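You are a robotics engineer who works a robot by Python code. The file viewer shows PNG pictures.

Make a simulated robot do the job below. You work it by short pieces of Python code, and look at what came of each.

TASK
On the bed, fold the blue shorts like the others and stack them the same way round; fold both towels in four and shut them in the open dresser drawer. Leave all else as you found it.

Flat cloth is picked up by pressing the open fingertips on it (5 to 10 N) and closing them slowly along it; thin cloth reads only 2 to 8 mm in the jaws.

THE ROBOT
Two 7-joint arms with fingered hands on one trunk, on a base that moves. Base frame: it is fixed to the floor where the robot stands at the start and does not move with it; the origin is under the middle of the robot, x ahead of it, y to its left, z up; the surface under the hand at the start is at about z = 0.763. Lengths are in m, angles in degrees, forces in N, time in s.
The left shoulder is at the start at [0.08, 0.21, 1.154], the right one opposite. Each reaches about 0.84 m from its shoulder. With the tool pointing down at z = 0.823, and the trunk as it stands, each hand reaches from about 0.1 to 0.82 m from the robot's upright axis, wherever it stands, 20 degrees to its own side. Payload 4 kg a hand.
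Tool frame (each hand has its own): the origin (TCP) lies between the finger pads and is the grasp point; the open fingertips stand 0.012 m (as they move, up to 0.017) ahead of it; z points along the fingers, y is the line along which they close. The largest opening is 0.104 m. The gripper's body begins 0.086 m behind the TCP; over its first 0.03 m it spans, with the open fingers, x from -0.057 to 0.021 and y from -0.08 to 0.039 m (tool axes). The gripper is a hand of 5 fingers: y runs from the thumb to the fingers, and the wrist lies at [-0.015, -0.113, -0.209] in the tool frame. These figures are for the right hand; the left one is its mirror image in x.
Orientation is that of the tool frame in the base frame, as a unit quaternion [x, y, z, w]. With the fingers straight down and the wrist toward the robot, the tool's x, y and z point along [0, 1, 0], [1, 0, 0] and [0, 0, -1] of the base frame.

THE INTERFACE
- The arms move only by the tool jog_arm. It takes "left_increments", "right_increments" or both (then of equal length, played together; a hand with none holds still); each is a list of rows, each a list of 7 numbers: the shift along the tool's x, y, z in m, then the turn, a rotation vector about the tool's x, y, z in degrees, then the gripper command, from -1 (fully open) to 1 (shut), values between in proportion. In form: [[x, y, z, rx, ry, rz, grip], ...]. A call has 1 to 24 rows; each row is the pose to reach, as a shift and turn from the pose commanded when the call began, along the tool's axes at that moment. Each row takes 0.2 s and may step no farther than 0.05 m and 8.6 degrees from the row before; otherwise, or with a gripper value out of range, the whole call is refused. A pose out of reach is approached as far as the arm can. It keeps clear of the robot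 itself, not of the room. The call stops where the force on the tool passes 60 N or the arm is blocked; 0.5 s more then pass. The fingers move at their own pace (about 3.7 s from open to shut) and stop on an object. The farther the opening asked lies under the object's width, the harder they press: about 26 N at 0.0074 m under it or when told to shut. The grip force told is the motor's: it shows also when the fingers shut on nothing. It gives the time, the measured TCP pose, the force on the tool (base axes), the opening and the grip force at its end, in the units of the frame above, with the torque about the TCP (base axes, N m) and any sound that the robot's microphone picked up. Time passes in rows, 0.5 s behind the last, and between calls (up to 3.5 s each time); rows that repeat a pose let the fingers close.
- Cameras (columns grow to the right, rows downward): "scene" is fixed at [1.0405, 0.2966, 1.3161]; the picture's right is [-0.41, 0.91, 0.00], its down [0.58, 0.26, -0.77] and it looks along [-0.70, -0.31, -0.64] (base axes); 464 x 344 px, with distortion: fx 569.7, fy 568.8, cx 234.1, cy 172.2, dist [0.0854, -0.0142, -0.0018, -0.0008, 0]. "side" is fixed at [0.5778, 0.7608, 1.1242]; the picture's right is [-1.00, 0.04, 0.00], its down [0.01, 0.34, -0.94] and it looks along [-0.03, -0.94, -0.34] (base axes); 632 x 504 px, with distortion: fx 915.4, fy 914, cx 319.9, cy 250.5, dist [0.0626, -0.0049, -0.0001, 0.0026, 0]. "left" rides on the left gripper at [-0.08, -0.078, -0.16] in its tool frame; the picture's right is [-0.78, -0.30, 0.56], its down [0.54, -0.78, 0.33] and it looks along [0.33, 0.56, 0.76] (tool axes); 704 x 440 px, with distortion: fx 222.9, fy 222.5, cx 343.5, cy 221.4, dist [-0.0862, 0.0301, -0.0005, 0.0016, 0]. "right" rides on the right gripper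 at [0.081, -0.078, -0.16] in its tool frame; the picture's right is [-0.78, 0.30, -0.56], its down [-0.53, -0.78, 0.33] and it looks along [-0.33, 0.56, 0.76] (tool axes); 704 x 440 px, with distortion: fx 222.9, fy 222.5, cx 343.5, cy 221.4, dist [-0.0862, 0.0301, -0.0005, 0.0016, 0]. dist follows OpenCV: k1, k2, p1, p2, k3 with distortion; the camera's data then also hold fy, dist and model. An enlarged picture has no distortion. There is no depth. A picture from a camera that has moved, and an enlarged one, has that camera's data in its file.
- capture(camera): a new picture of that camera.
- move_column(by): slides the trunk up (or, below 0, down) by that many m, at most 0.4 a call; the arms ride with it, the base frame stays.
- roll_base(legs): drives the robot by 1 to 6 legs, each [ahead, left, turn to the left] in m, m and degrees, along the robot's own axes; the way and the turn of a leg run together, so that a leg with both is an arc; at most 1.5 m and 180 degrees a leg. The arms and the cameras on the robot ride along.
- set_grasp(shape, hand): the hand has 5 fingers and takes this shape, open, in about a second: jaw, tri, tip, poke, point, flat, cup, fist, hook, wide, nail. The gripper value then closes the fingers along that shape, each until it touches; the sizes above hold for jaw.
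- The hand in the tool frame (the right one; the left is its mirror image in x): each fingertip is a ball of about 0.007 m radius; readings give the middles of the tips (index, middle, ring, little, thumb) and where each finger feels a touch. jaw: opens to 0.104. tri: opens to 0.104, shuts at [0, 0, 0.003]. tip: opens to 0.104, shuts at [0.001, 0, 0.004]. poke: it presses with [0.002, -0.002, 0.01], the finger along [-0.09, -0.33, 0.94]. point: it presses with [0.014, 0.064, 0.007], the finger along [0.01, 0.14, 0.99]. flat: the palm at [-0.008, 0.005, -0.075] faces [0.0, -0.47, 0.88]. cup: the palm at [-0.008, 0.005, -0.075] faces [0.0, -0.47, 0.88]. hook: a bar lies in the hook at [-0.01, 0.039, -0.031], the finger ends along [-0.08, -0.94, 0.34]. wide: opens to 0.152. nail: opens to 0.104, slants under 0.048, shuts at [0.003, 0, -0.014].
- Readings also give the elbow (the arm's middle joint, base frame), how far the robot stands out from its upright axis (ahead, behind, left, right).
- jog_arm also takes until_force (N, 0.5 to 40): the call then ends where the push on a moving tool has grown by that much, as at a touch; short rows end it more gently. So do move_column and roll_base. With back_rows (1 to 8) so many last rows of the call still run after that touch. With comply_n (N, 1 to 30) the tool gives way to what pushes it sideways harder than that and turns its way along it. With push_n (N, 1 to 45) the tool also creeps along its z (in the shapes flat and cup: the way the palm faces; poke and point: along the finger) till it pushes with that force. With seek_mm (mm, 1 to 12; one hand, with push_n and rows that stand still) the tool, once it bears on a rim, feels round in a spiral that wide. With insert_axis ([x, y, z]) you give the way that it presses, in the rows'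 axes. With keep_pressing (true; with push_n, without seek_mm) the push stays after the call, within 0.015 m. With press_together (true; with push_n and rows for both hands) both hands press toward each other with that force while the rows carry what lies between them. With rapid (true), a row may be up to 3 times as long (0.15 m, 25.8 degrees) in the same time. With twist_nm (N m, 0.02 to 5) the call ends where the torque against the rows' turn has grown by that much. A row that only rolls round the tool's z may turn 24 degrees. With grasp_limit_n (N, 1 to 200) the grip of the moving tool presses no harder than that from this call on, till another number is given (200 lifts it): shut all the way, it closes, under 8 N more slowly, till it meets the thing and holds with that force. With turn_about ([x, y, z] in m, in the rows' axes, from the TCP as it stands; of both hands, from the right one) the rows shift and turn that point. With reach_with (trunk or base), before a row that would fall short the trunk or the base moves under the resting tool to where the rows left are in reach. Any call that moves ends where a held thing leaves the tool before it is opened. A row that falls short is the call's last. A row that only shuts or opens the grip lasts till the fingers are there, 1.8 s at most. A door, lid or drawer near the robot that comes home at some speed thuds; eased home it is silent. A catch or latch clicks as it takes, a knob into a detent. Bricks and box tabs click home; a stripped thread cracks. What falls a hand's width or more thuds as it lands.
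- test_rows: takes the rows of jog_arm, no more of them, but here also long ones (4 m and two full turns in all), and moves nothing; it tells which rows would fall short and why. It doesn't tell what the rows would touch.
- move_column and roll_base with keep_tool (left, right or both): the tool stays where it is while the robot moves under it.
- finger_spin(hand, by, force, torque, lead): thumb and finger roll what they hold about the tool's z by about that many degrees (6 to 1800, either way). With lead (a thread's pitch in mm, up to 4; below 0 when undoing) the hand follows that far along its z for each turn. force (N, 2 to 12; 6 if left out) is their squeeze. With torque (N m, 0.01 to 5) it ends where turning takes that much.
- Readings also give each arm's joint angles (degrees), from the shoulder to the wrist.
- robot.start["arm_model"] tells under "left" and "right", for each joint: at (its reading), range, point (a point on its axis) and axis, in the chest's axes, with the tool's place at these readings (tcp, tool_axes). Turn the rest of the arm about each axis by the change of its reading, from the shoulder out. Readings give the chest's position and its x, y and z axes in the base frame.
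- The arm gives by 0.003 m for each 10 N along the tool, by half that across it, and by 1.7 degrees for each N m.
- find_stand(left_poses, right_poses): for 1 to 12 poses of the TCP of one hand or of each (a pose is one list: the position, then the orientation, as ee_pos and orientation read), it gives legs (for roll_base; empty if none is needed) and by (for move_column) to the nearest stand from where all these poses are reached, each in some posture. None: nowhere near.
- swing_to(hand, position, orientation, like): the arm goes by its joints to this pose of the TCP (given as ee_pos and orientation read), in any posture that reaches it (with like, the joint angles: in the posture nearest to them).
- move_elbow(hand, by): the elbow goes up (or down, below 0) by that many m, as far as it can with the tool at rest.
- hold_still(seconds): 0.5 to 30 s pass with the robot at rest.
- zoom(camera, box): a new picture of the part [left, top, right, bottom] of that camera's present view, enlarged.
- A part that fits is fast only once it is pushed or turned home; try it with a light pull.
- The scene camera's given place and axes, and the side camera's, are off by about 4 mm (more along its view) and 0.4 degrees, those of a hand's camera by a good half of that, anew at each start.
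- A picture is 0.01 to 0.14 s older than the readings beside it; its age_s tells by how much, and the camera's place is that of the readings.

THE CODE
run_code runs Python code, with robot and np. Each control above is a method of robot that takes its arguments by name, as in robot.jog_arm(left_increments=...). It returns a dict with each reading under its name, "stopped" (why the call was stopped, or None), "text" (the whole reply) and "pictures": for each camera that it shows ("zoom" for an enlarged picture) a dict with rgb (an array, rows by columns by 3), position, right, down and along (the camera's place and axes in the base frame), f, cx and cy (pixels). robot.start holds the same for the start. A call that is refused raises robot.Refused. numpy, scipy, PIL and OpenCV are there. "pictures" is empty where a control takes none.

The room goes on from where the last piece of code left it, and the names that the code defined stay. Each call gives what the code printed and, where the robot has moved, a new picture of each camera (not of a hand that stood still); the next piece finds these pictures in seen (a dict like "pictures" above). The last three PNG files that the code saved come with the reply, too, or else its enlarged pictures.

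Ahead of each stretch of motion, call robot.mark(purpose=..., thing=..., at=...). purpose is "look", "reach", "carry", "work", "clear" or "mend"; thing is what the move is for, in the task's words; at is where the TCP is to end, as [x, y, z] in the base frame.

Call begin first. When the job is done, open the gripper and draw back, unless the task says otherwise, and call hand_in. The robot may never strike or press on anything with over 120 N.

Request:
begin()

```text
The code runs in /workdir/runs/start0.
t: 0.0
left_ee_pos: [0.4854, 0.3248, 0.9188]
left_orientation: [0.707, 0.707, -0.001, 0.0]
left_force: [0.0, 0.0, 0.0]
left_torque: [0.0, 0.0, 0.0]
left_gripper_width: 0.1037
left_finger_force: 0.1
left_shape: jaw
left_fingertips: [[-0.0064, 0.0577, 0.0026], [0.0111, 0.0586, 0.0038], [0.0273, 0.06, 0.0004], [0.0436, 0.0575, -0.0188], [-0.0002, -0.0598, 0.0023]]
left_joint angles: [52.1, 36.4, -35.4, 108.4, 29.7, -98.5, -0.3]
left_elbow: [0.172, 0.347, 0.903]
right_ee_pos: [0.4205, -0.0772, 0.9415]
right_orientation: [0.707, 0.707, 0.0, 0.0]
right_force: [0.0, 0.0, 0.0]
right_torque: [0.0, 0.0, 0.0]
right_gripper_width: 0.1037
right_finger_force: 0.0
right_shape: jaw
right_fingertips: [[0.0063, 0.0577, 0.0032], [-0.0108, 0.0591, 0.0044], [-0.0277, 0.0591, 0.0002], [-0.043, 0.0576, -0.0181], [0.0, -0.0583, 0.0019]]
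right_joint angles: [-77.3, 47.2, 60.7, 122.5, -46.4, -96.7, -15.9]
right_elbow: [0.11, 0.002, 0.943]
trunk travel left (down, up): [-0.529, 0.311]
robot x, y, heading: [0.001, 0.001, 0.3]
stands out: [0.56, 0.27, 0.41, 0.29]
chest position: [0.0023, 0.0014, 1.1542]
chest axes: [[1.0, 0.0, -0.002], [0.0, 1.0, -0.0012], [0.002, 0.0012, 1.0]]
at 0 s; pictures: scene, right, left, side
```

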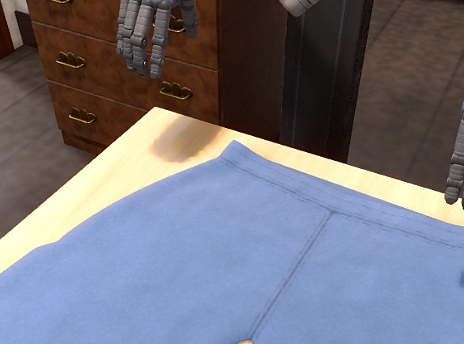

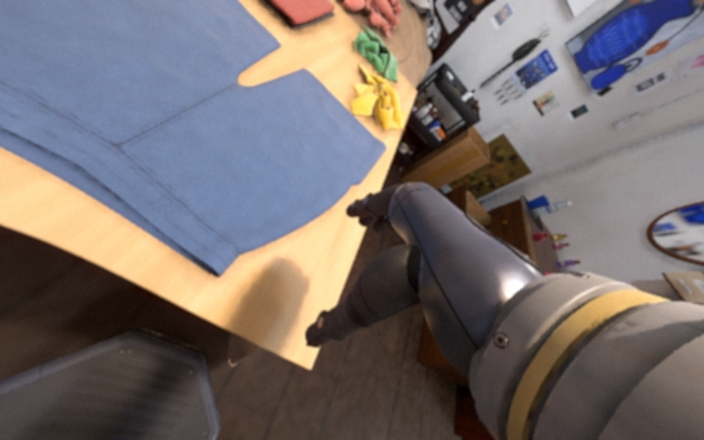

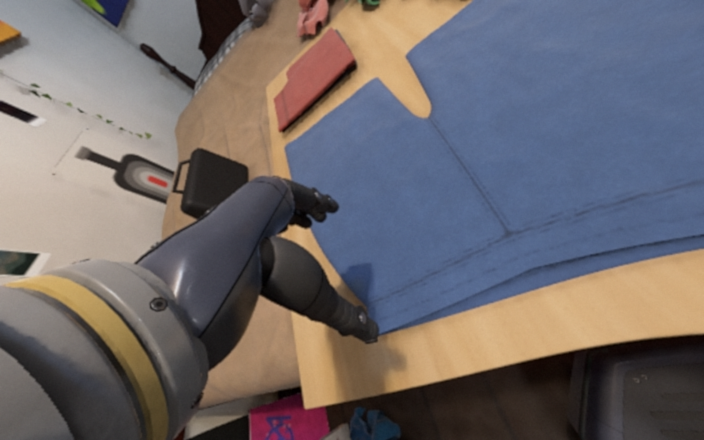

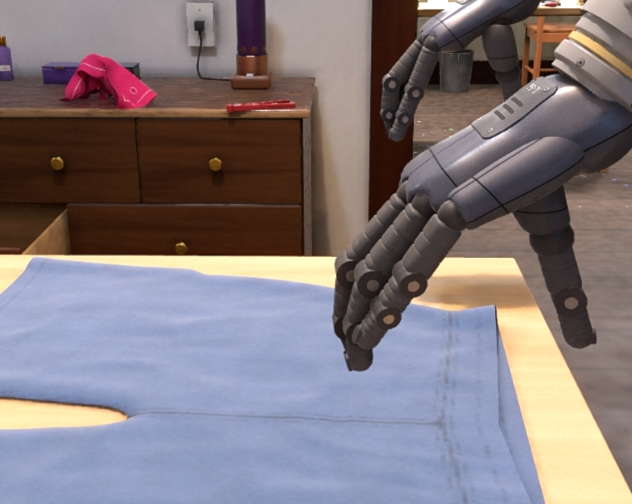

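```python
import numpy as np, cv2, json
from PIL import Image
print(robot.start.keys())
for k,v in robot.start['pictures'].items():
    print(k,{a:(b if a!='rgb' else b.shape) for a,b in v.items()})
print(json.dumps(robot.start['arm_model'],default=str))
print(robot.start['text'])
```

```text
dict_keys(['stopped', 'text', 't', 'left_ee_pos', 'left_orientation', 'left_force', 'left_torque', 'left_gripper_width', 'left_finger_force', 'left_shape', 'left_fingertips', 'left_joint angles', 'left_elbow', 'right_ee_pos', 'right_orientation', 'right_force', 'right_torque', 'right_gripper_width', 'right_finger_force', 'right_shape', 'right_fingertips', 'right_joint angles', 'right_elbow', 'trunk travel left (down, up)', 'robot x, y, heading', 'stands out', 'chest position', 'chest axes', 'pictures', 'arm_model'])
scene {'position': array([1.0405, 0.2966, 1.3161]), 'right': array([-0.4084,  0.9128,  0.    ]), 'down': array([ 0.5816,  0.2602, -0.7707]), 'along': array([-0.7035, -0.3148, -0.6372]), 'f': 569.7, 'cx': 234.1, 'cy': 172.2, 'fy': 568.8, 'dist': array([ 0.0854, -0.0142, -0.0018, -0.0008,  0.    ]), 'model': 'radial', 'age_s': 0.112, 'rgb': (344, 464, 3)}
right {'position': array([0.3433, 0.003 , 1.1012]), 'right': array([ 0.2957, -0.7755,  0.5577]), 'down': array([-0.7767, -0.5351, -0.3322]), 'along': array([ 0.556 , -0.335 , -0.7606]), 'f': 222.9, 'cx': 343.5, 'cy': 221.4, 'fy': 222.5, 'dist': array([-0.0862,  0.0301, -0.0005,  0.0016,  0.    ]), 'model': 'radial', 'age_s': 0.106, 'rgb': (440, 704, 3)}
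left {'position': array([0.4068, 0.2439, 1.0794]), 'right': array([-0.2968, -0.777 , -0.5552]), 'down': array([-0.7769,  0.5345, -0.3328]), 'along': array([ 0.5553,  0.3326, -0.7622]), 'f': 222.9, 'cx': 343.5, 'cy': 221.4, 'fy': 222.5, 'dist': array([-0.0862,  0.0301, -0.0005,  0.0016,  0.    ]), 'model': 'radial', 'age_s': 0.116, 'rgb': (440, 704, 3)}
side {'position': array([0.5778, 0.7608, 1.1242]), 'right': array([-0.9994,  0.0352,  0.    ]), 'down': array([ 0.0119,  0.3389, -0.9407]), 'along': array([-0.0331, -0.9402, -0.3391]), 'f': 915.4, 'cx': 319.9, 'cy': 250.5, 'fy': 914.0, 'dist': array([ 0.0626, -0.0049, -0.0001,  0.0026,  0.    ]), 'model': 'radial', 'age_s': 0.099, 'rgb': (504, 632, 3)}
{"left": {"at": [52.08, 36.43, -35.43, 108.42, 29.67, -98.52, -0.28], "range": [[-107.0, 107.0], [-66.0, 124.0], [-147.0, 147.0], [2.0, 147.0], [-164.0, 164.0], [-115.0, 115.0], [-172.0, 172.0]], "point": [[0.0776, 0.2085, 0.0705], [0.0777, 0.2086, 0.0005], [0.1107, 0.2508, -0.0718], [0.1705, 0.3462, -0.2502], [0.2252, 0.3366, -0.1694], [0.3679, 0.3374, -0.0236], [0.4101, 0.3375, -0.0795]], "axis": [[-0.002, -0.0012, 1.0], [0.7889, -0.6145, 0.0008], [-0.3665, -0.4694, 0.8033], [0.3568, -0.8683, -0.3446], [-0.6994, -0.0038, -0.7147], [0.0034, -1.0, 0.0019], [-0.6032, -0.0005, 0.7976]], "slides": [false, false, false, false, false, false, false], "tcp": [0.4817, 0.3226, -0.2327], "tool_axes": [[0.0005, 1.0, 0.001], [1.0, -0.0005, 0.0017], [0.0017, 0.001, -1.0]]}, "right": {"at": [-77.28, 47.2, 60.68, 122.53, -46.43, -96.68, -15.94], "range": [[-107.0, 107.0], [-66.0, 124.0], [-147.0, 147.0], [2.0, 147.0], [-164.0, 164.0], [-115.0, 115.0], [-172.0, 172.0]], "point": [[0.0776, -0.2115, 0.07], [0.0777, -0.2114, 0.0], [0.0924, -0.1469, -0.061], [0.1081, 0.0009, -0.2107], [0.1618,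 -0.0389, -0.1389], [0.3026, -0.0948, -0.0024], [0.3449, -0.0947, -0.0581]], "axis": [[0.002, 0.0012, -1.0], [0.9754, -0.2202, 0.0017], [0.1629, 0.7166, -0.6782], [0.3485, -0.6849, -0.6399], [0.6906, -0.274, 0.6693], [-0.219, -0.9612, -0.1675], [0.6043, 0.0012, -0.7968]], "slides": [false, false, false, false, false, false, false], "tcp": [0.4168, -0.0795, -0.2112], "tool_axes": [[0.0002, 1.0, 0.0017], [1.0, -0.0002, 0.0031], [0.0031, 0.0017, -1.0]]}}
t: 0.0
left_ee_pos: [0.4854, 0.3248, 0.9188]
left_orientation: [0.707, 0.707, -0.001, 0.0]
left_force: [0.0, 0.0, 0.0]
left_torque: [0.0, 0.0, 0.0]
left_gripper_width: 0.1037
left_finger_force: 0.1
left_shape: jaw
left_fingertips: [[-0.0064, 0.0577, 0.0026], [0.0111, 0.0586, 0.0038], [0.0273, 0.06, 0.0004], [0.0436, 0.0575, -0.0188], [-0.0002, -0.0598, 0.0023]]
left_joint angles: [52.1, 36.4, -35.4, 108.4, 29.7, -98.5, -0.3]
left_elbow: [0.172, 0.347, 0.903]
right_ee_pos: [0.4205, -0.0772, 0.9415]
right_orientation: [0.707, 0.707, 0.0, 0.0]
right_force: [0.0, 0.0, 0.0]
right_torque: [0.0, 0.0, 0.0]
right_gripper_width: 0.1037
right_finger_force: 0.0
right_shape: jaw
right_fingertips: [[0.0063, 0.0577, 0.0032], [-0.0108, 0.0591, 0.0044], [-0.0277, 0.0591, 0.0002], [-0.043, 0.0576, -0.0181], [0.0, -0.0583, 0.0019]]
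right_joint angles: [-77.3, 47.2, 60.7, 122.5, -46.4, -96.7, -15.9]
right_elbow: [0.11, 0.002, 0.943]
trunk travel left (down, up): [-0.529, 0.311]
robot x, y, heading: [0.001, 0.001, 0.3]
stands out: [0.56, 0.27, 0.41, 0.29]
chest position: [0.0023, 0.0014, 1.1542]
chest axes: [[1.0, 0.0, -0.002], [0.0, 1.0, -0.0012], [0.002, 0.0012, 1.0]]
at 0 s; pictures: none, as the robot has not moved
```

```python
from scipy.spatial.transform import Rotation as Rot, Slerp
def proj(pic,P):
    P=np.atleast_2d(np.asarray(P,float))
    R=np.array([pic['right'],pic['down'],pic['along']])
    c=(P-pic['position'])@R.T
    z=np.maximum(c[:,2],1e-6)
    x=c[:,0]/z;y=c[:,1]/z
    d=pic.get('dist',None)
    if d is None: d=np.zeros(5)
    k1,k2,p1,p2,k3=d
    r2=x*x+y*y
    rad=1+k1*r2+k2*r2*r2+k3*r2**3
    xd=x*rad+2*p1*x*y+p2*(r2+2*x*x); yd=y*rad+p1*(r2+2*y*y)+2*p2*x*y
    u=pic['f']*xd+pic['cx']; v=pic.get('fy',pic['f'])*yd+pic['cy']
    bad=(c[:,2]<=1e-3)|(r2>5)
    u[bad]=-1e4;v[bad]=-1e4
    return np.stack([u,v],1)
def ray(pic,uv):
    d=pic.get('dist',None)
    if d is None: d=np.zeros(5)
    K=np.array([[pic['f'],0,pic['cx']],[0,pic.get('fy',pic['f']),pic['cy']],[0,0,1]])
    n=cv2.undistortPointsIter(np.array(uv,float).reshape(-1,1,2),K,np.array(d,float),None,None,(3,100,1e-9)).reshape(-1,2)
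    R=np.array([pic['right'],pic['down'],pic['along']])
    D=np.c_[n,np.ones(len(n))]@R
    return D/np.linalg.norm(D,axis=1,keepdims=True)
def onz(pic,uv,z):
    D=ray(pic,uv); t=(z-pic['position'][2])/D[:,2]
    return pic['position']+D*t[:,None]
def tri(obs):
    A=np.zeros((3,3));b=np.zeros(3)
    for pic,uv in obs:
        d=ray(pic,uv)[0];M=np.eye(3)-np.outer(d,d);A+=M;b+=M@pic['position']
    p=np.linalg.solve(A,b)
    res=[np.linalg.norm(np.cross(p-pic['position'],ray(pic,uv)[0])) for pic,uv in obs]
    return p,np.round(res,4)
def topdown(pic,x0,x1,y0,y1,z,res=0.001,name=None,grid=0.1):
    # up = +x, left = +y
    xs=np.arange(x1,x0,-res);ys=np.arange(y1,y0,-res)
    X,Y=np.meshgrid(xs,ys,indexing='ij')
    uv=proj(pic,np.c_[X.ravel(),Y.ravel(),np.full(X.size,z)]).reshape(len(xs),len(ys),2).astype(np.float32)
    im=cv2.remap(np.ascontiguousarray(pic['rgb']),uv[...,0],uv[...,1],cv2.INTER_CUBIC)
    if grid:
        ov=im.copy()
        for gx in np.arange(np.ceil(x0/grid)*grid,x1,grid):
            r=int(round((x1-gx)/res));cv2.line(ov,(0,r),(im.shape[1],r),(255,255,255),1)
        for gy in np.arange(np.ceil(y0/grid)*grid,y1,grid):
            c=int(round((y1-gy)/res));cv2.line(ov,(c,0),(c,im.shape[0]),(255,255,255),1)
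        im=cv2.addWeighted(im,0.7,ov,0.3,0)
        for gx in np.arange(np.ceil(x0/grid)*grid,x1,grid):
            r=int(round((x1-gx)/res));cv2.putText(im,'%.2f'%gx,(2,r-2),0,0.4,(0,255,0),1)
        for gy in np.arange(np.ceil(y0/grid)*grid,y1,grid):
            c=int(round((y1-gy)/res));cv2.putText(im,'%.2f'%gy,(c+2,12),0,0.4,(0,255,0),1)
    if name: Image.fromarray(im).save(name)
    return im
P0=robot.start['pictures']
a=topdown(P0['right'],0.2,1.7,-0.7,0.8,0.763,0.0015,'a.png')
b=topdown(P0['left'],0.2,1.7,-0.7,0.8,0.763,0.0015,'b.png')
c=topdown(P0['scene'],0.2,1.1,-0.5,0.6,0.763,0.0015)
d=topdown(P0['side'],0.2,1.1,-0.5,0.6,0.763,0.0015)
Image.fromarray(np.hstack([c,d])).save('c.png')
```

```text
at 0 s; pictures: a.png, b.png, c.png
```

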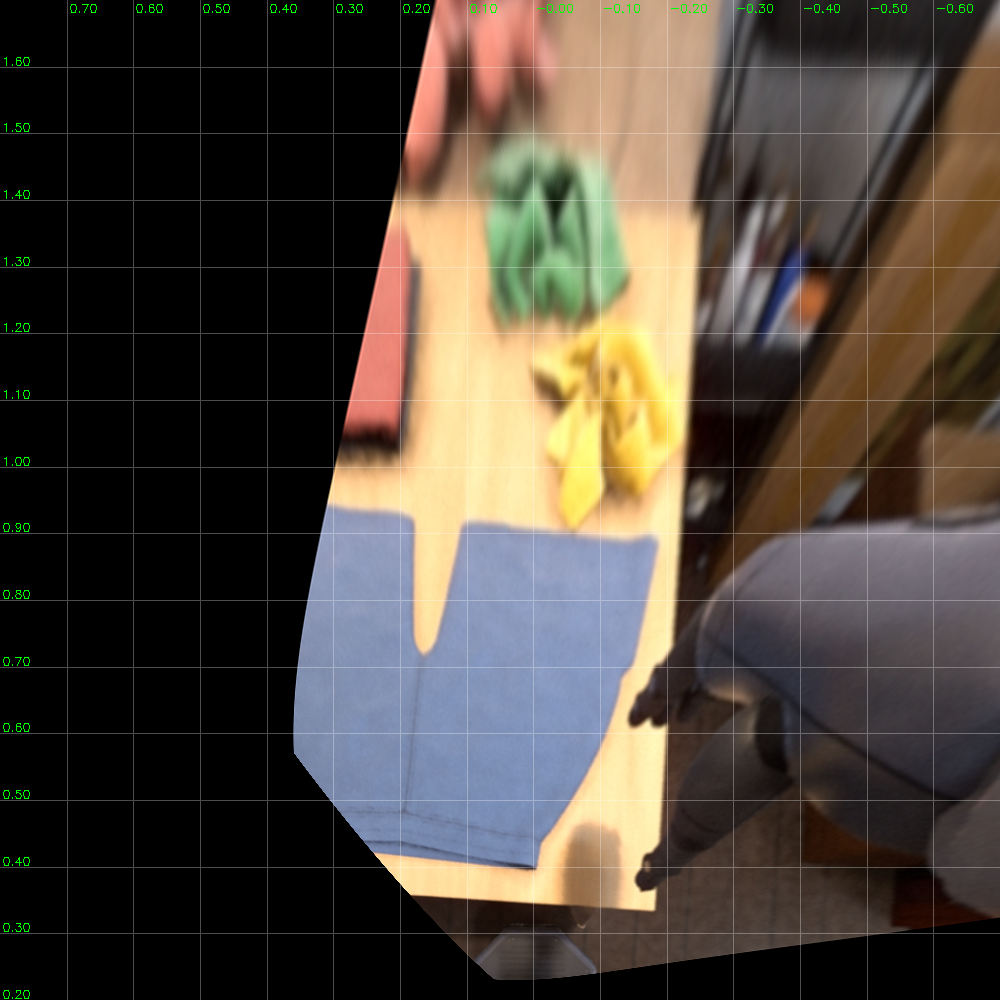

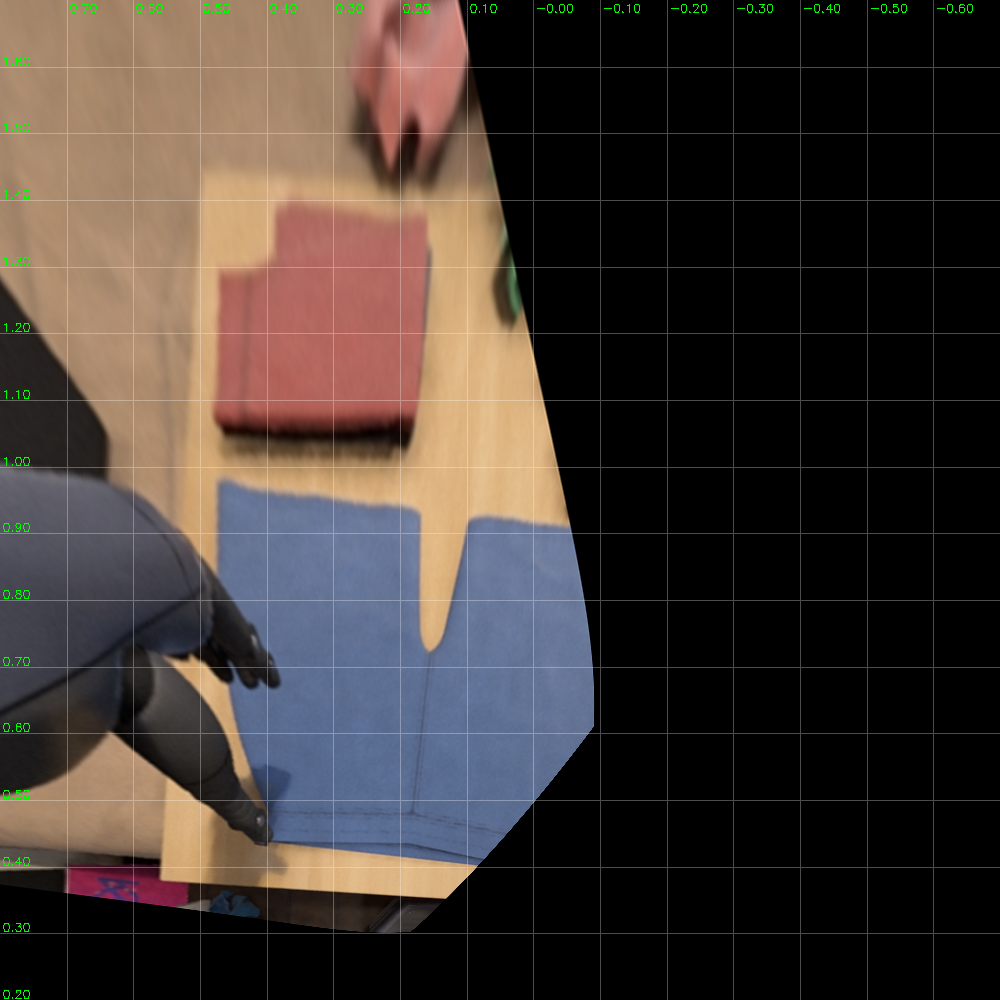

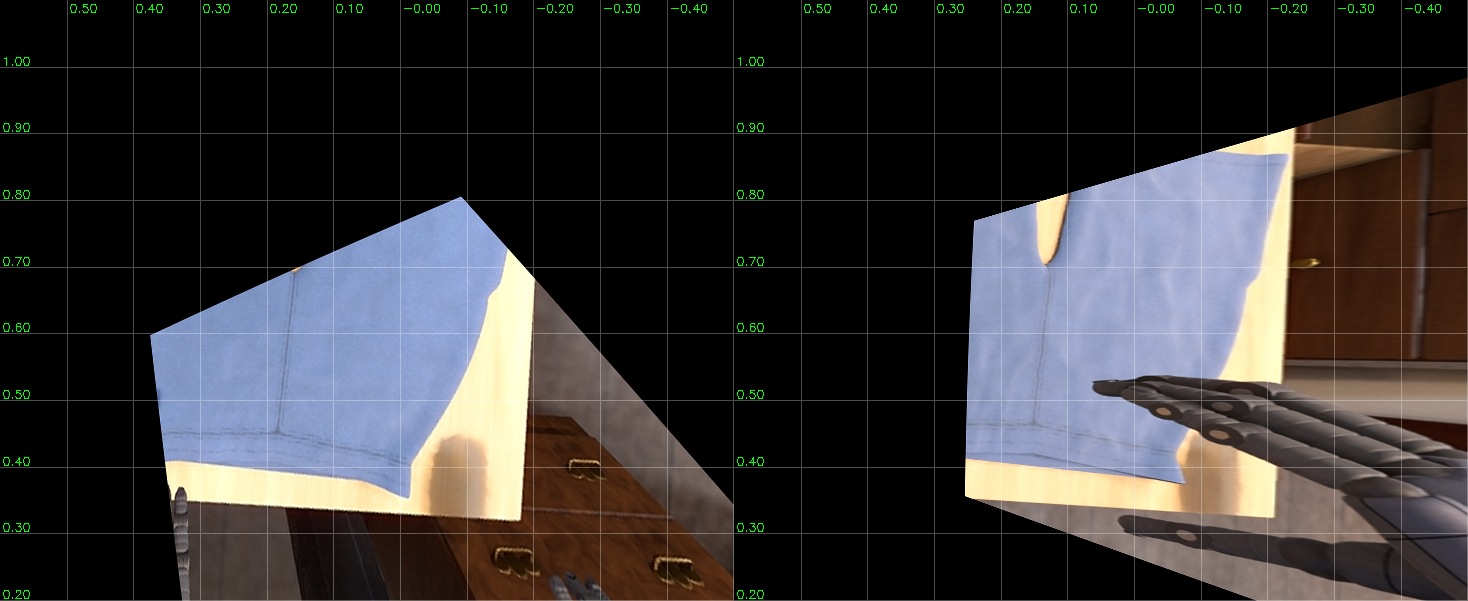

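```python
z1=robot.zoom(camera='left',box=[250,10,390,150])['pictures']['zoom']
z2=robot.zoom(camera='right',box=[320,10,450,140])['pictures']['zoom']
z3=robot.zoom(camera='right',box=[240,0,360,80])['pictures']['zoom']
print({a:(b if a!='rgb' else b.shape) for a,b in z1.items()})
```

```text
{'position': array([0.4068, 0.2439, 1.0794]), 'right': array([-0.2968, -0.777 , -0.5552]), 'down': array([-0.7769,  0.5345, -0.3328]), 'along': array([ 0.5553,  0.3326, -0.7622]), 'f': 642.8, 'cx': 425.7, 'cy': 649.7, 'age_s': 0.116, 'rgb': (442, 704, 3)}
at 0 s; pictures: 002_zoom.png, 003_zoom.png, 004_zoom.png
```

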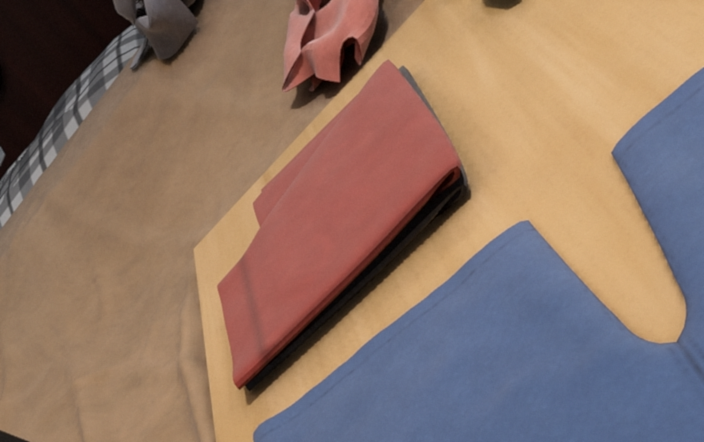

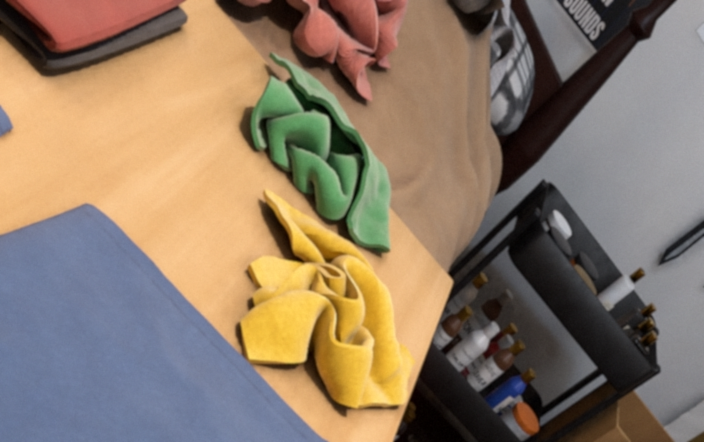

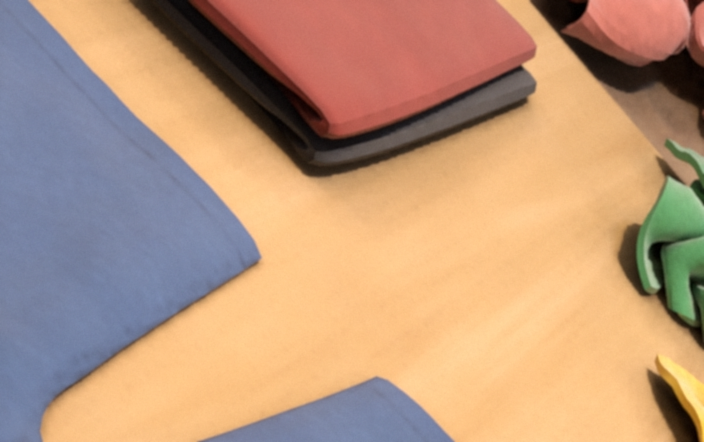

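```python
z1=robot.zoom(camera='left',box=[265,20,375,140])['pictures']['zoom']
z2=robot.zoom(camera='left',box=[310,20,370,90])['pictures']['zoom']
z3=robot.zoom(camera='left',box=[260,70,330,140])['pictures']['zoom']
```

```text
at 0 s; pictures: 005_zoom.png, 006_zoom.png, 007_zoom.png
```

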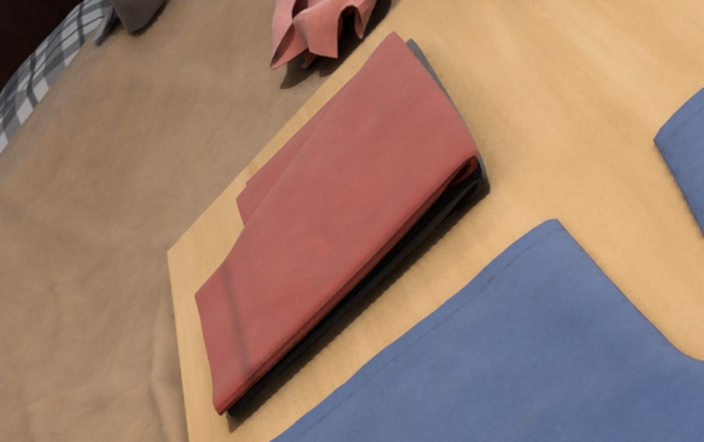

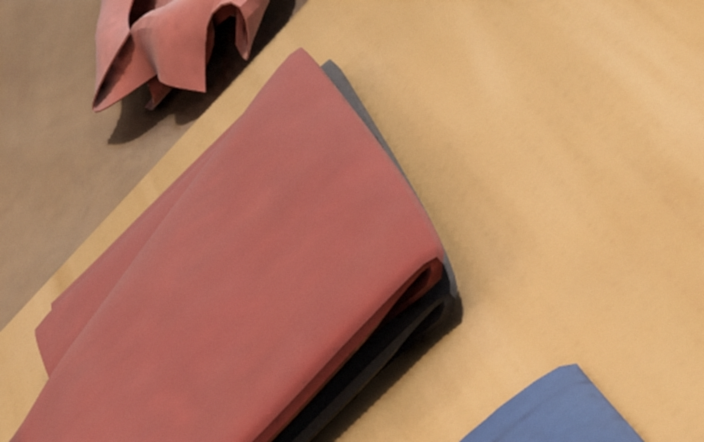

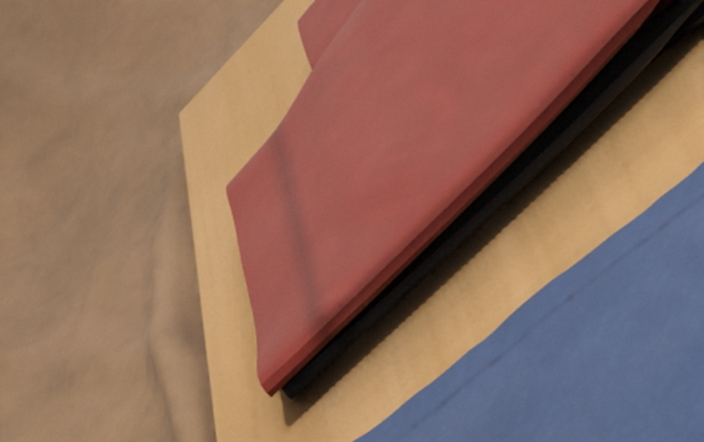

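```python
zr=robot.zoom(camera='right',box=[240,0,360,80])['pictures']['zoom']
print('red far fold corner',tri([(z2,(302,49)),(zr,(535,48))]))
print('grey far fold corner',tri([(z2,(331,61)),(zr,(534,86))]))
print('red near fold corner',tri([(z2,(440,256)),(zr,(330,128))]))
print('blue hem inner L',tri([(z2,(577,365)),(zr,(260,258))]))
# board corner near right
print('board corner',tri([(P0['right'],(311,369)),(P0['scene'],(155,107)),(P0['side'],(514,258))]))
print('waist corner',tri([(P0['right'],(219,275)),(P0['scene'],(234,140)),(P0['side'],(495,306))]))
print('seam waist',tri([(P0['right'],(120,146)),(P0['left'],(508,233)),(P0['scene'],(331,211)),(P0['side'],(443,424))]))
print('crotch',tri([(P0['right'],(239,82)),(P0['left'],(428,117)),(P0['scene'],(250,340)),(P0['side'],(130,416))]))
a=topdown(z1,0.9,1.45,0.05,0.6,0.81,0.0006,'a.png',0.05)
```

```text
red far fold corner (array([1.25849058, 0.1689199 , 0.79607985]), array([0.0015, 0.0015]))
grey far fold corner (array([1.25737161, 0.15960988, 0.78211773]), array([0.002, 0.002]))
red near fold corner (array([0.98825657, 0.18685632, 0.79851765]), array([0.0016, 0.0016]))
blue hem inner L (array([0.90425148, 0.17188653, 0.77299264]), array([0.0012, 0.0012]))
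board corner (array([ 0.33476308, -0.17142848,  0.77543315]), array([0.003 , 0.0035, 0.0019]))
waist corner (array([0.39262061, 0.00166644, 0.79398846]), array([0.0043, 0.0046, 0.0009]))
seam waist (array([0.47426257, 0.18501983, 0.78269697]), array([0.005 , 0.0031, 0.0018, 0.0051]))
crotch (array([0.70118827, 0.16122092, 0.78076847]), array([0.0034, 0.0021, 0.0033, 0.0045]))
at 0 s; pictures: a.png
```

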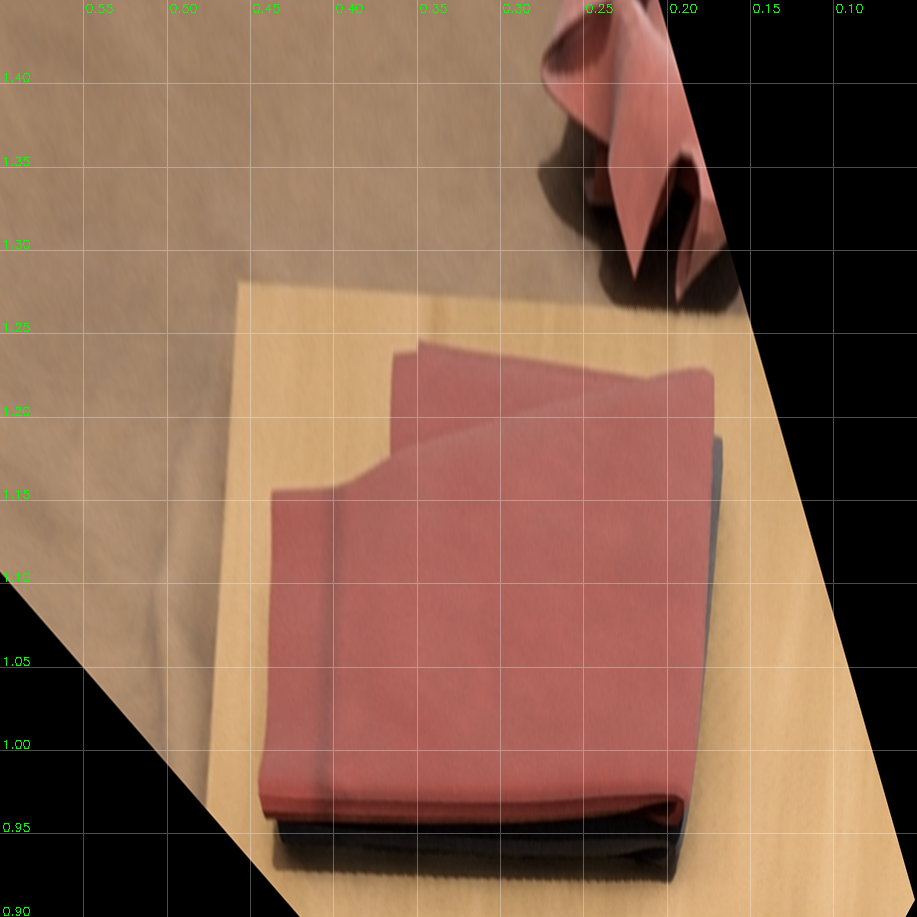

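```python
def view(pic,yaw,pitch,f=400,W=900,H=700,name=None):
    cy_,sy_=np.cos(np.radians(yaw)),np.sin(np.radians(yaw));cp,sp=np.cos(np.radians(pitch)),np.sin(np.radians(pitch))
    al=np.array([cy_*cp,sy_*cp,-sp]);ri=np.array([sy_,-cy_,0]);do=np.cross(al,ri)
    U,V=np.meshgrid(np.arange(W),np.arange(H))
    D=al+((U-W/2)/f)[...,None]*ri+((V-H/2)/f)[...,None]*do
    uv=proj(pic,pic['position']+D.reshape(-1,3)).reshape(H,W,2).astype(np.float32)
    im=cv2.remap(np.ascontiguousarray(pic['rgb']),uv[...,0],uv[...,1],cv2.INTER_CUBIC)
    if name: Image.fromarray(im).save(name)
    return dict(rgb=im,position=pic['position'],right=ri,down=do,along=al,f=f,cx=W/2,cy=H/2)
zz=robot.zoom(camera='right',box=[380,60,620,280])['pictures']['zoom']
v=view(zz,-40,20,f=700,name='a.png')
v2=view(P0['right'],-55,45,f=300,W=1000,H=800,name='b.png')
v3=view(P0['left'],45,40,f=300,W=1000,H=800,name='c.png')
```

```text
at 0 s; pictures: a.png, b.png, c.png
```

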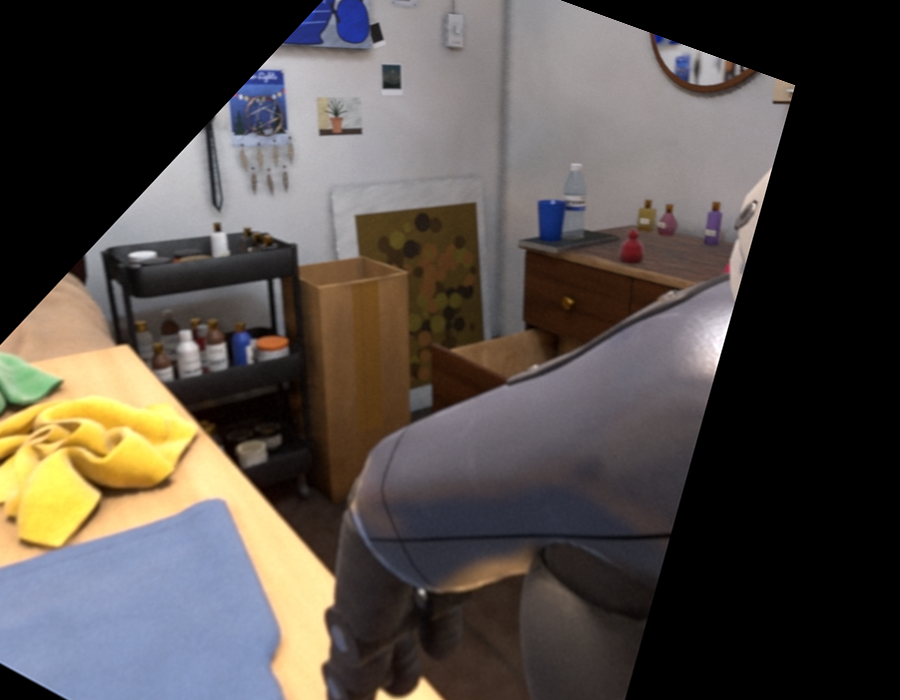

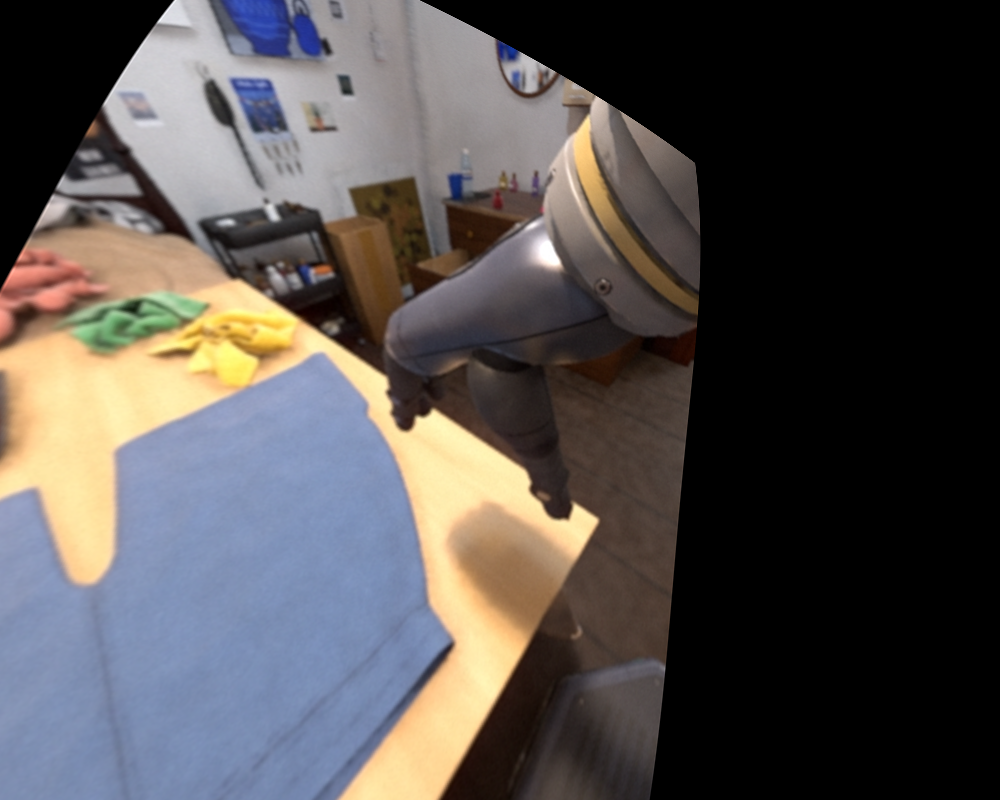

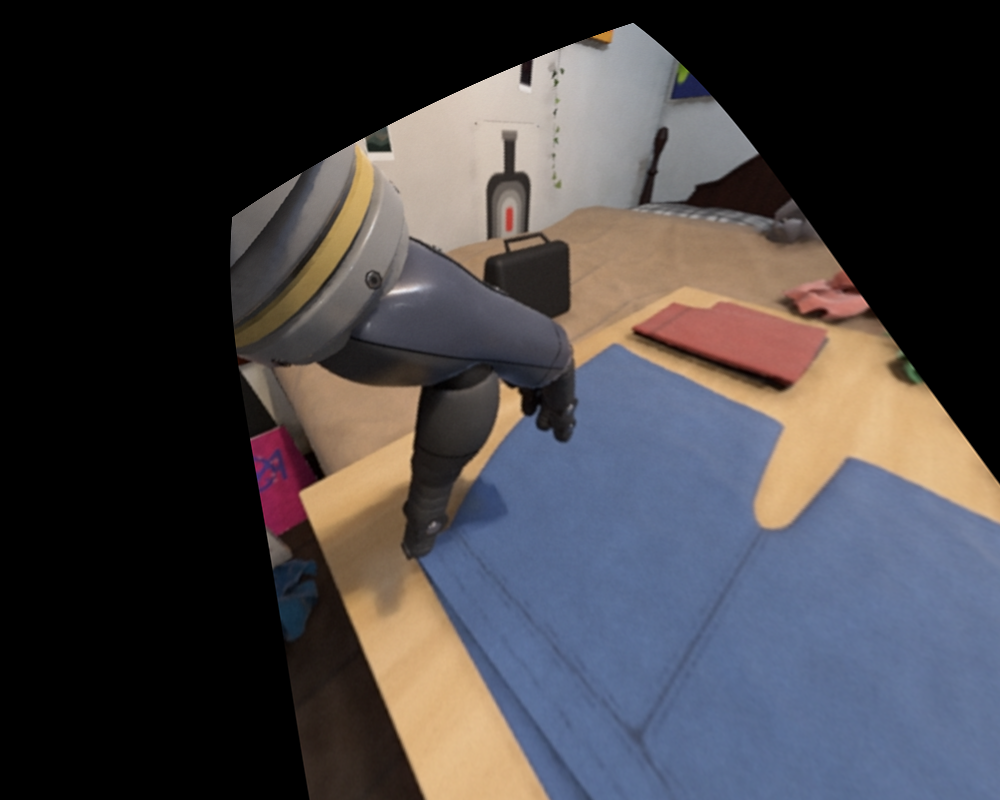

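```python
zs=robot.zoom(camera='side',box=[0,60,330,290])['pictures']['zoom']
zs2=robot.zoom(camera='side',box=[380,270,600,504])['pictures']['zoom']
zs3=robot.zoom(camera='right',box=[330,20,430,140])['pictures']['zoom']
```

```text
at 0 s; pictures: 010_zoom.png, 011_zoom.png, 012_zoom.png
```

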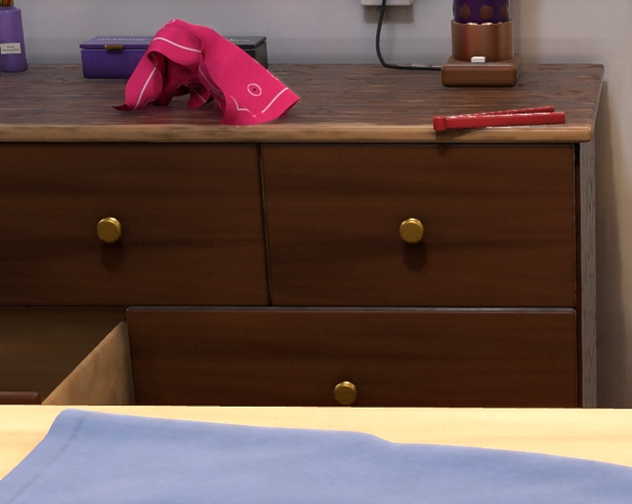

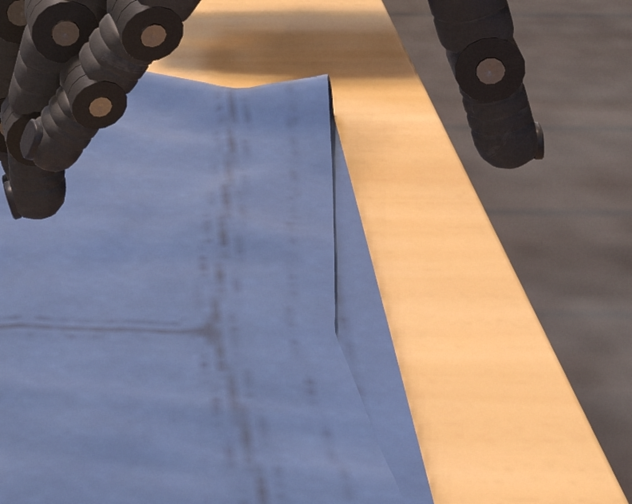

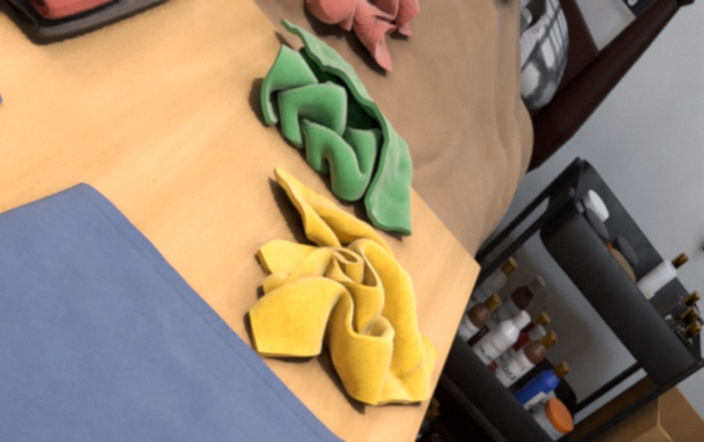

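```python
zb1=robot.zoom(camera='right',box=[0,230,336,440])['pictures']['zoom']
zb2=robot.zoom(camera='left',box=[400,250,704,440])['pictures']['zoom']
def gam(im,g=0.5): return (255*(im/255.)**g).astype(np.uint8)
Image.fromarray(gam(zb1['rgb'])).save('a.png');Image.fromarray(gam(zb2['rgb'])).save('b.png')
Image.fromarray(cv2.resize(gam(P0['scene']['rgb']),None,fx=2,fy=2)).save('c.png')
```

```text
at 0 s; pictures: a.png, b.png, c.png
```

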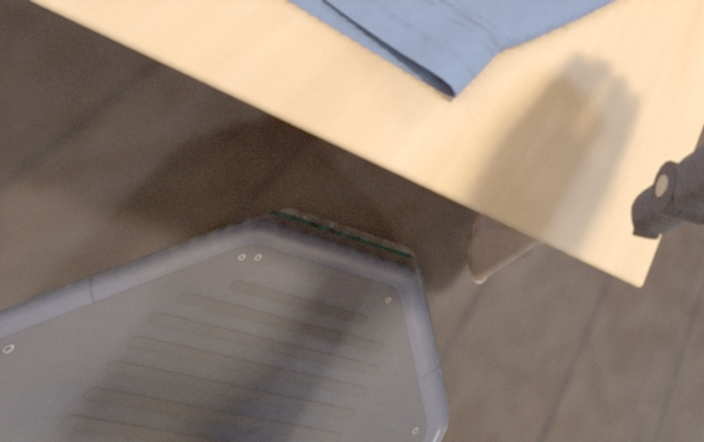

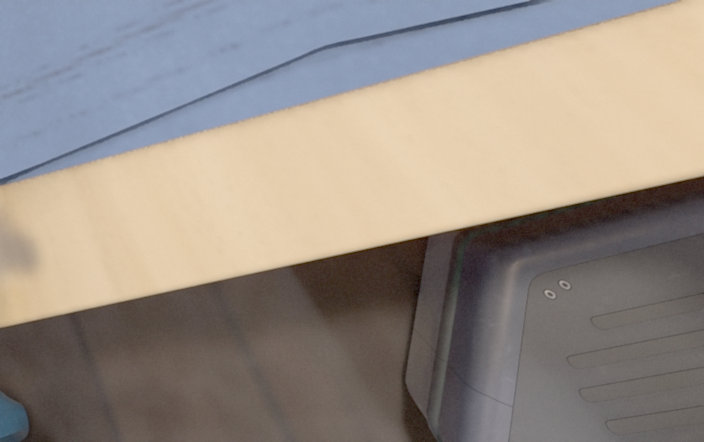

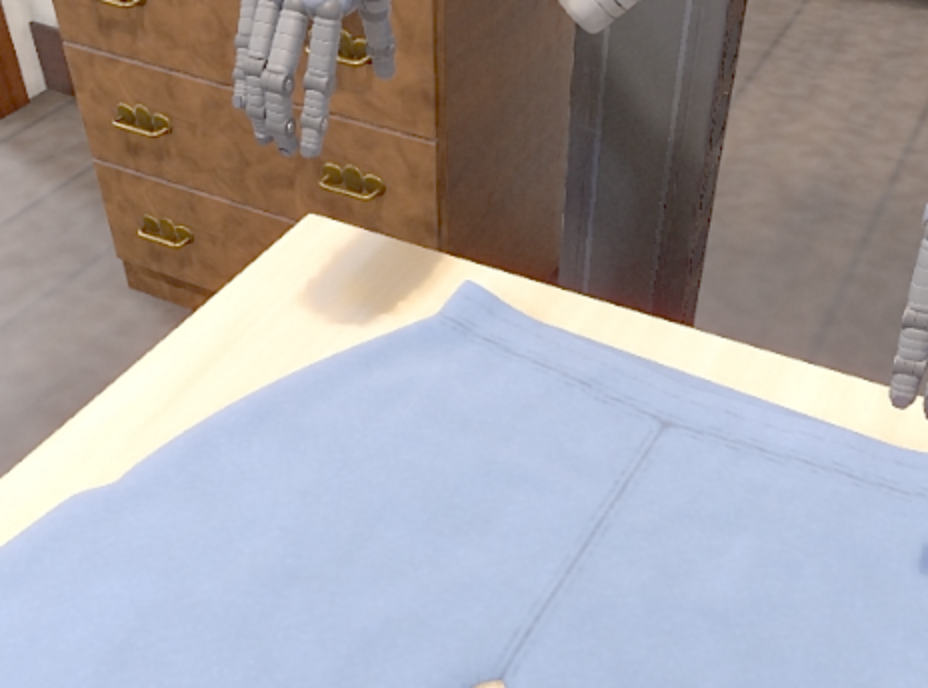

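```python
p,r=tri([(zb1,(258,257)),(zb2,(565,285))]);print(p,r)
print(onz(zb1,[(283,210),(414,252),(450,400),(0,312)],p[2]-0.05))
print('leg',onz(zb1,[(479,281)],0.0))
a=topdown(zb1,-0.2,0.7,-0.5,0.5,0.0,0.0012); b=topdown(zb1,-0.2,0.7,-0.5,0.5,p[2],0.0012)
Image.fromarray(gam(np.hstack([a,b]))).save('a.png')
def Rdown(yaw,tilt=0,roll=0):
    # tool y (thumb->fingers) heads along yaw; tilt>0 leans the fingers forward
    R0=np.array([[0,1,0],[1,0,0],[0,0,-1.]]).T
    return (Rot.from_euler('z',yaw,degrees=True)*Rot.from_euler('y',-tilt,degrees=True)*Rot.from_euler('x',roll,degrees=True)).as_matrix()@R0
def pose(p,R): return [float(x) for x in p]+[float(x) for x in Rot.from_matrix(R).as_quat()]
for L,Rr in [([pose([0.88,0.43,0.78],Rdown(0))],[pose([0.47,0.36,0.78],Rdown(30))]),
             ([pose([1.0,0.3,0.82],Rdown(90))],[pose([1.24,0.3,0.82],Rdown(90))]),
             ([pose([1.0,0.42,0.82],Rdown(90,30))],[pose([1.15,0.42,0.82],Rdown(90,30))]),
             ([pose([1.0,0.42,0.82],Rdown(0))],[pose([1.0,0.2,0.82],Rdown(0))])]:
    try:
        r=robot.find_stand(left_poses=L,right_poses=Rr);print(r)
    except Exception as e: print('ERR',e)
```

```text
[0.21151986 0.0741995  0.24181592] [0.0014 0.0014]
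[[ 0.26081382  0.08948032  0.19181592]
 [ 0.26198404 -0.09433813  0.19181592]
 [ 0.11160777 -0.24810604  0.19181592]
 [ 0.10267151  0.24885911  0.19181592]]
leg [[ 0.2336422  -0.25026743  0.        ]]
{'stopped': None, 'text': 'legs: [[0.15, 0.225, 0.0], [0.0, 0.0, -30.0]]\nby: 0.0', 'legs': [[0.15, 0.225, 0.0], [0.0, 0.0, -30.0]], 'by': 0.0, 'pictures': {}}
{'stopped': None, 'text': 'legs: None\nby: None', 'legs': None, 'by': None, 'pictures': {}}
{'stopped': None, 'text': 'legs: None\nby: None', 'legs': None, 'by': None, 'pictures': {}}
{'stopped': None, 'text': 'legs: None\nby: None', 'legs': None, 'by': None, 'pictures': {}}
at 0 s; pictures: scene, side, a.png
```

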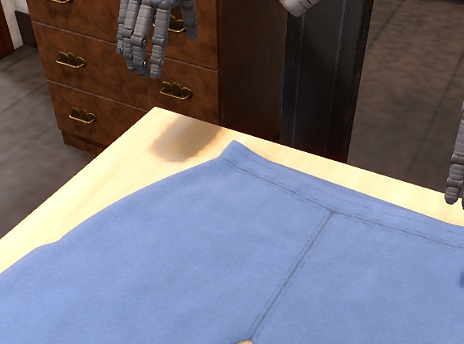

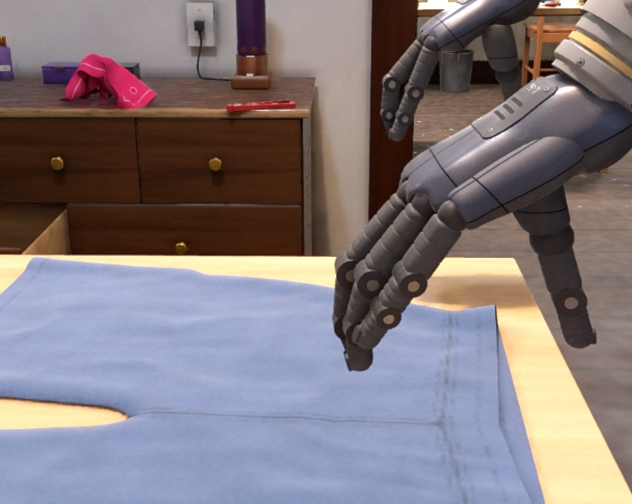

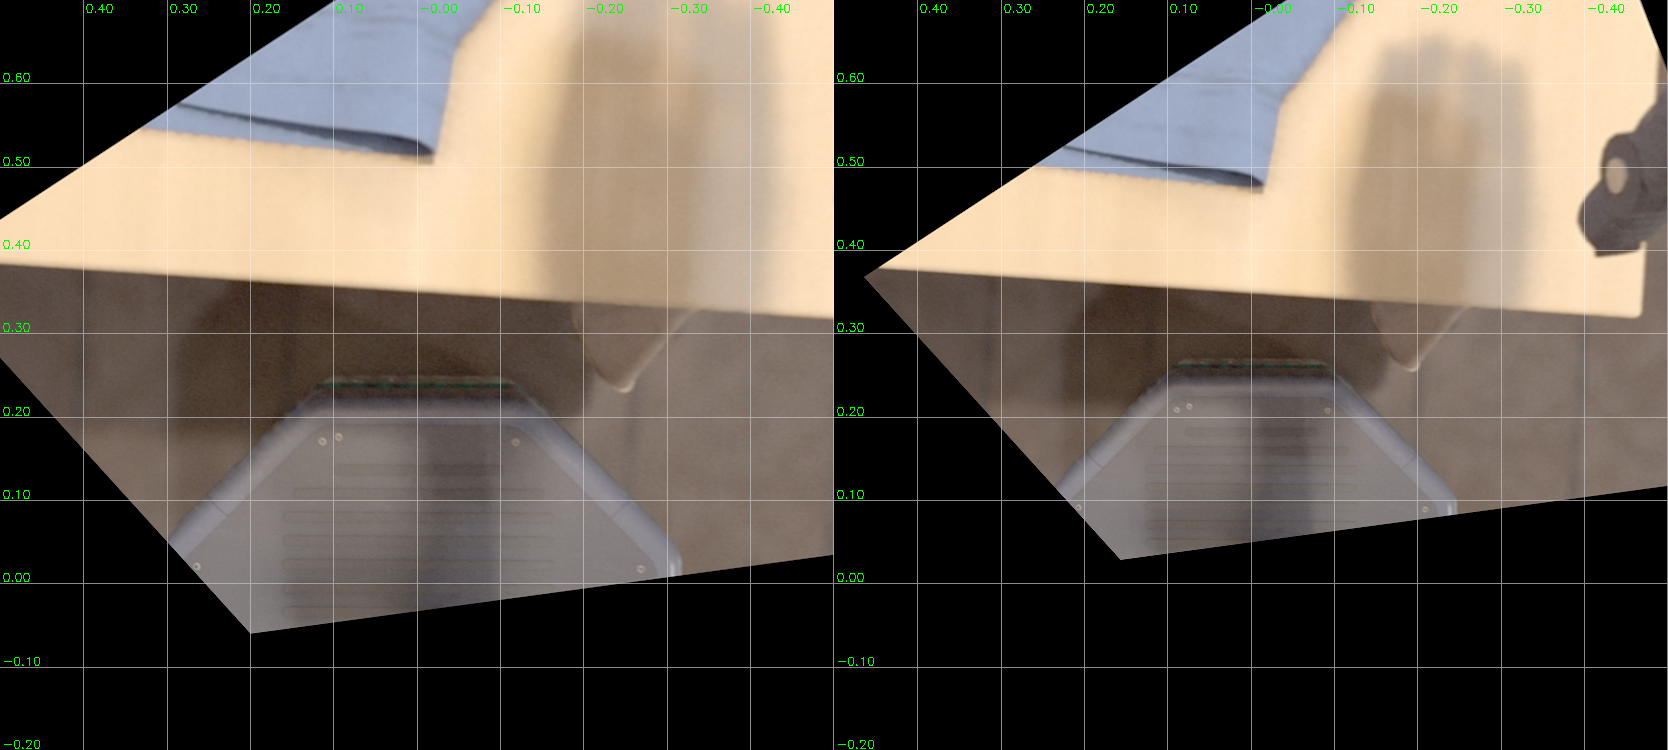

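```python
def fs(L=None,R=None):
    kw={}
    if L: kw['left_poses']=L
    if R: kw['right_poses']=R
    try:
        r=robot.find_stand(**kw);return r['legs'],r['by']
    except Exception as e: return 'ERR',str(e)
for x in (0.85,0.9,0.95,1.0,1.05,1.1,1.2):
    print(x,fs(L=[pose([x,0.4,0.78],Rdown(0))]))
for y in (-0.1,0.1,0.2,0.3,0.4):
    print(y,fs(L=[pose([0.9,y,0.78],Rdown(90))],R=[pose([1.2,y,0.78],Rdown(90))]))
```

```text
0.85 ([[0.15, 0.15, 0.0], [0.0, 0.0, -15.0]], -0.1)
0.9 ([[0.15, 0.15, 0.0], [0.0, 0.0, -30.0]], -0.1)
0.95 ([[0.15, 0.3, 0.0], [0.0, 0.0, -60.0]], -0.1)
1.0 ([[0.15, 0.3, 0.0], [0.0, 0.0, -60.0]], -0.1)
1.05 (None, None)
1.1 (None, None)
1.2 (None, None)
-0.1 ([[0.825, -0.6, 0.0], [0.0, 0.0, 60.0]], 0.0)
0.1 ([[1.05, -0.6, 0.0], [0.0, 0.0, 90.0]], -0.2)
0.2 (None, None)
0.3 (None, None)
0.4 (None, None)
at 0 s; pictures: scene, side
```

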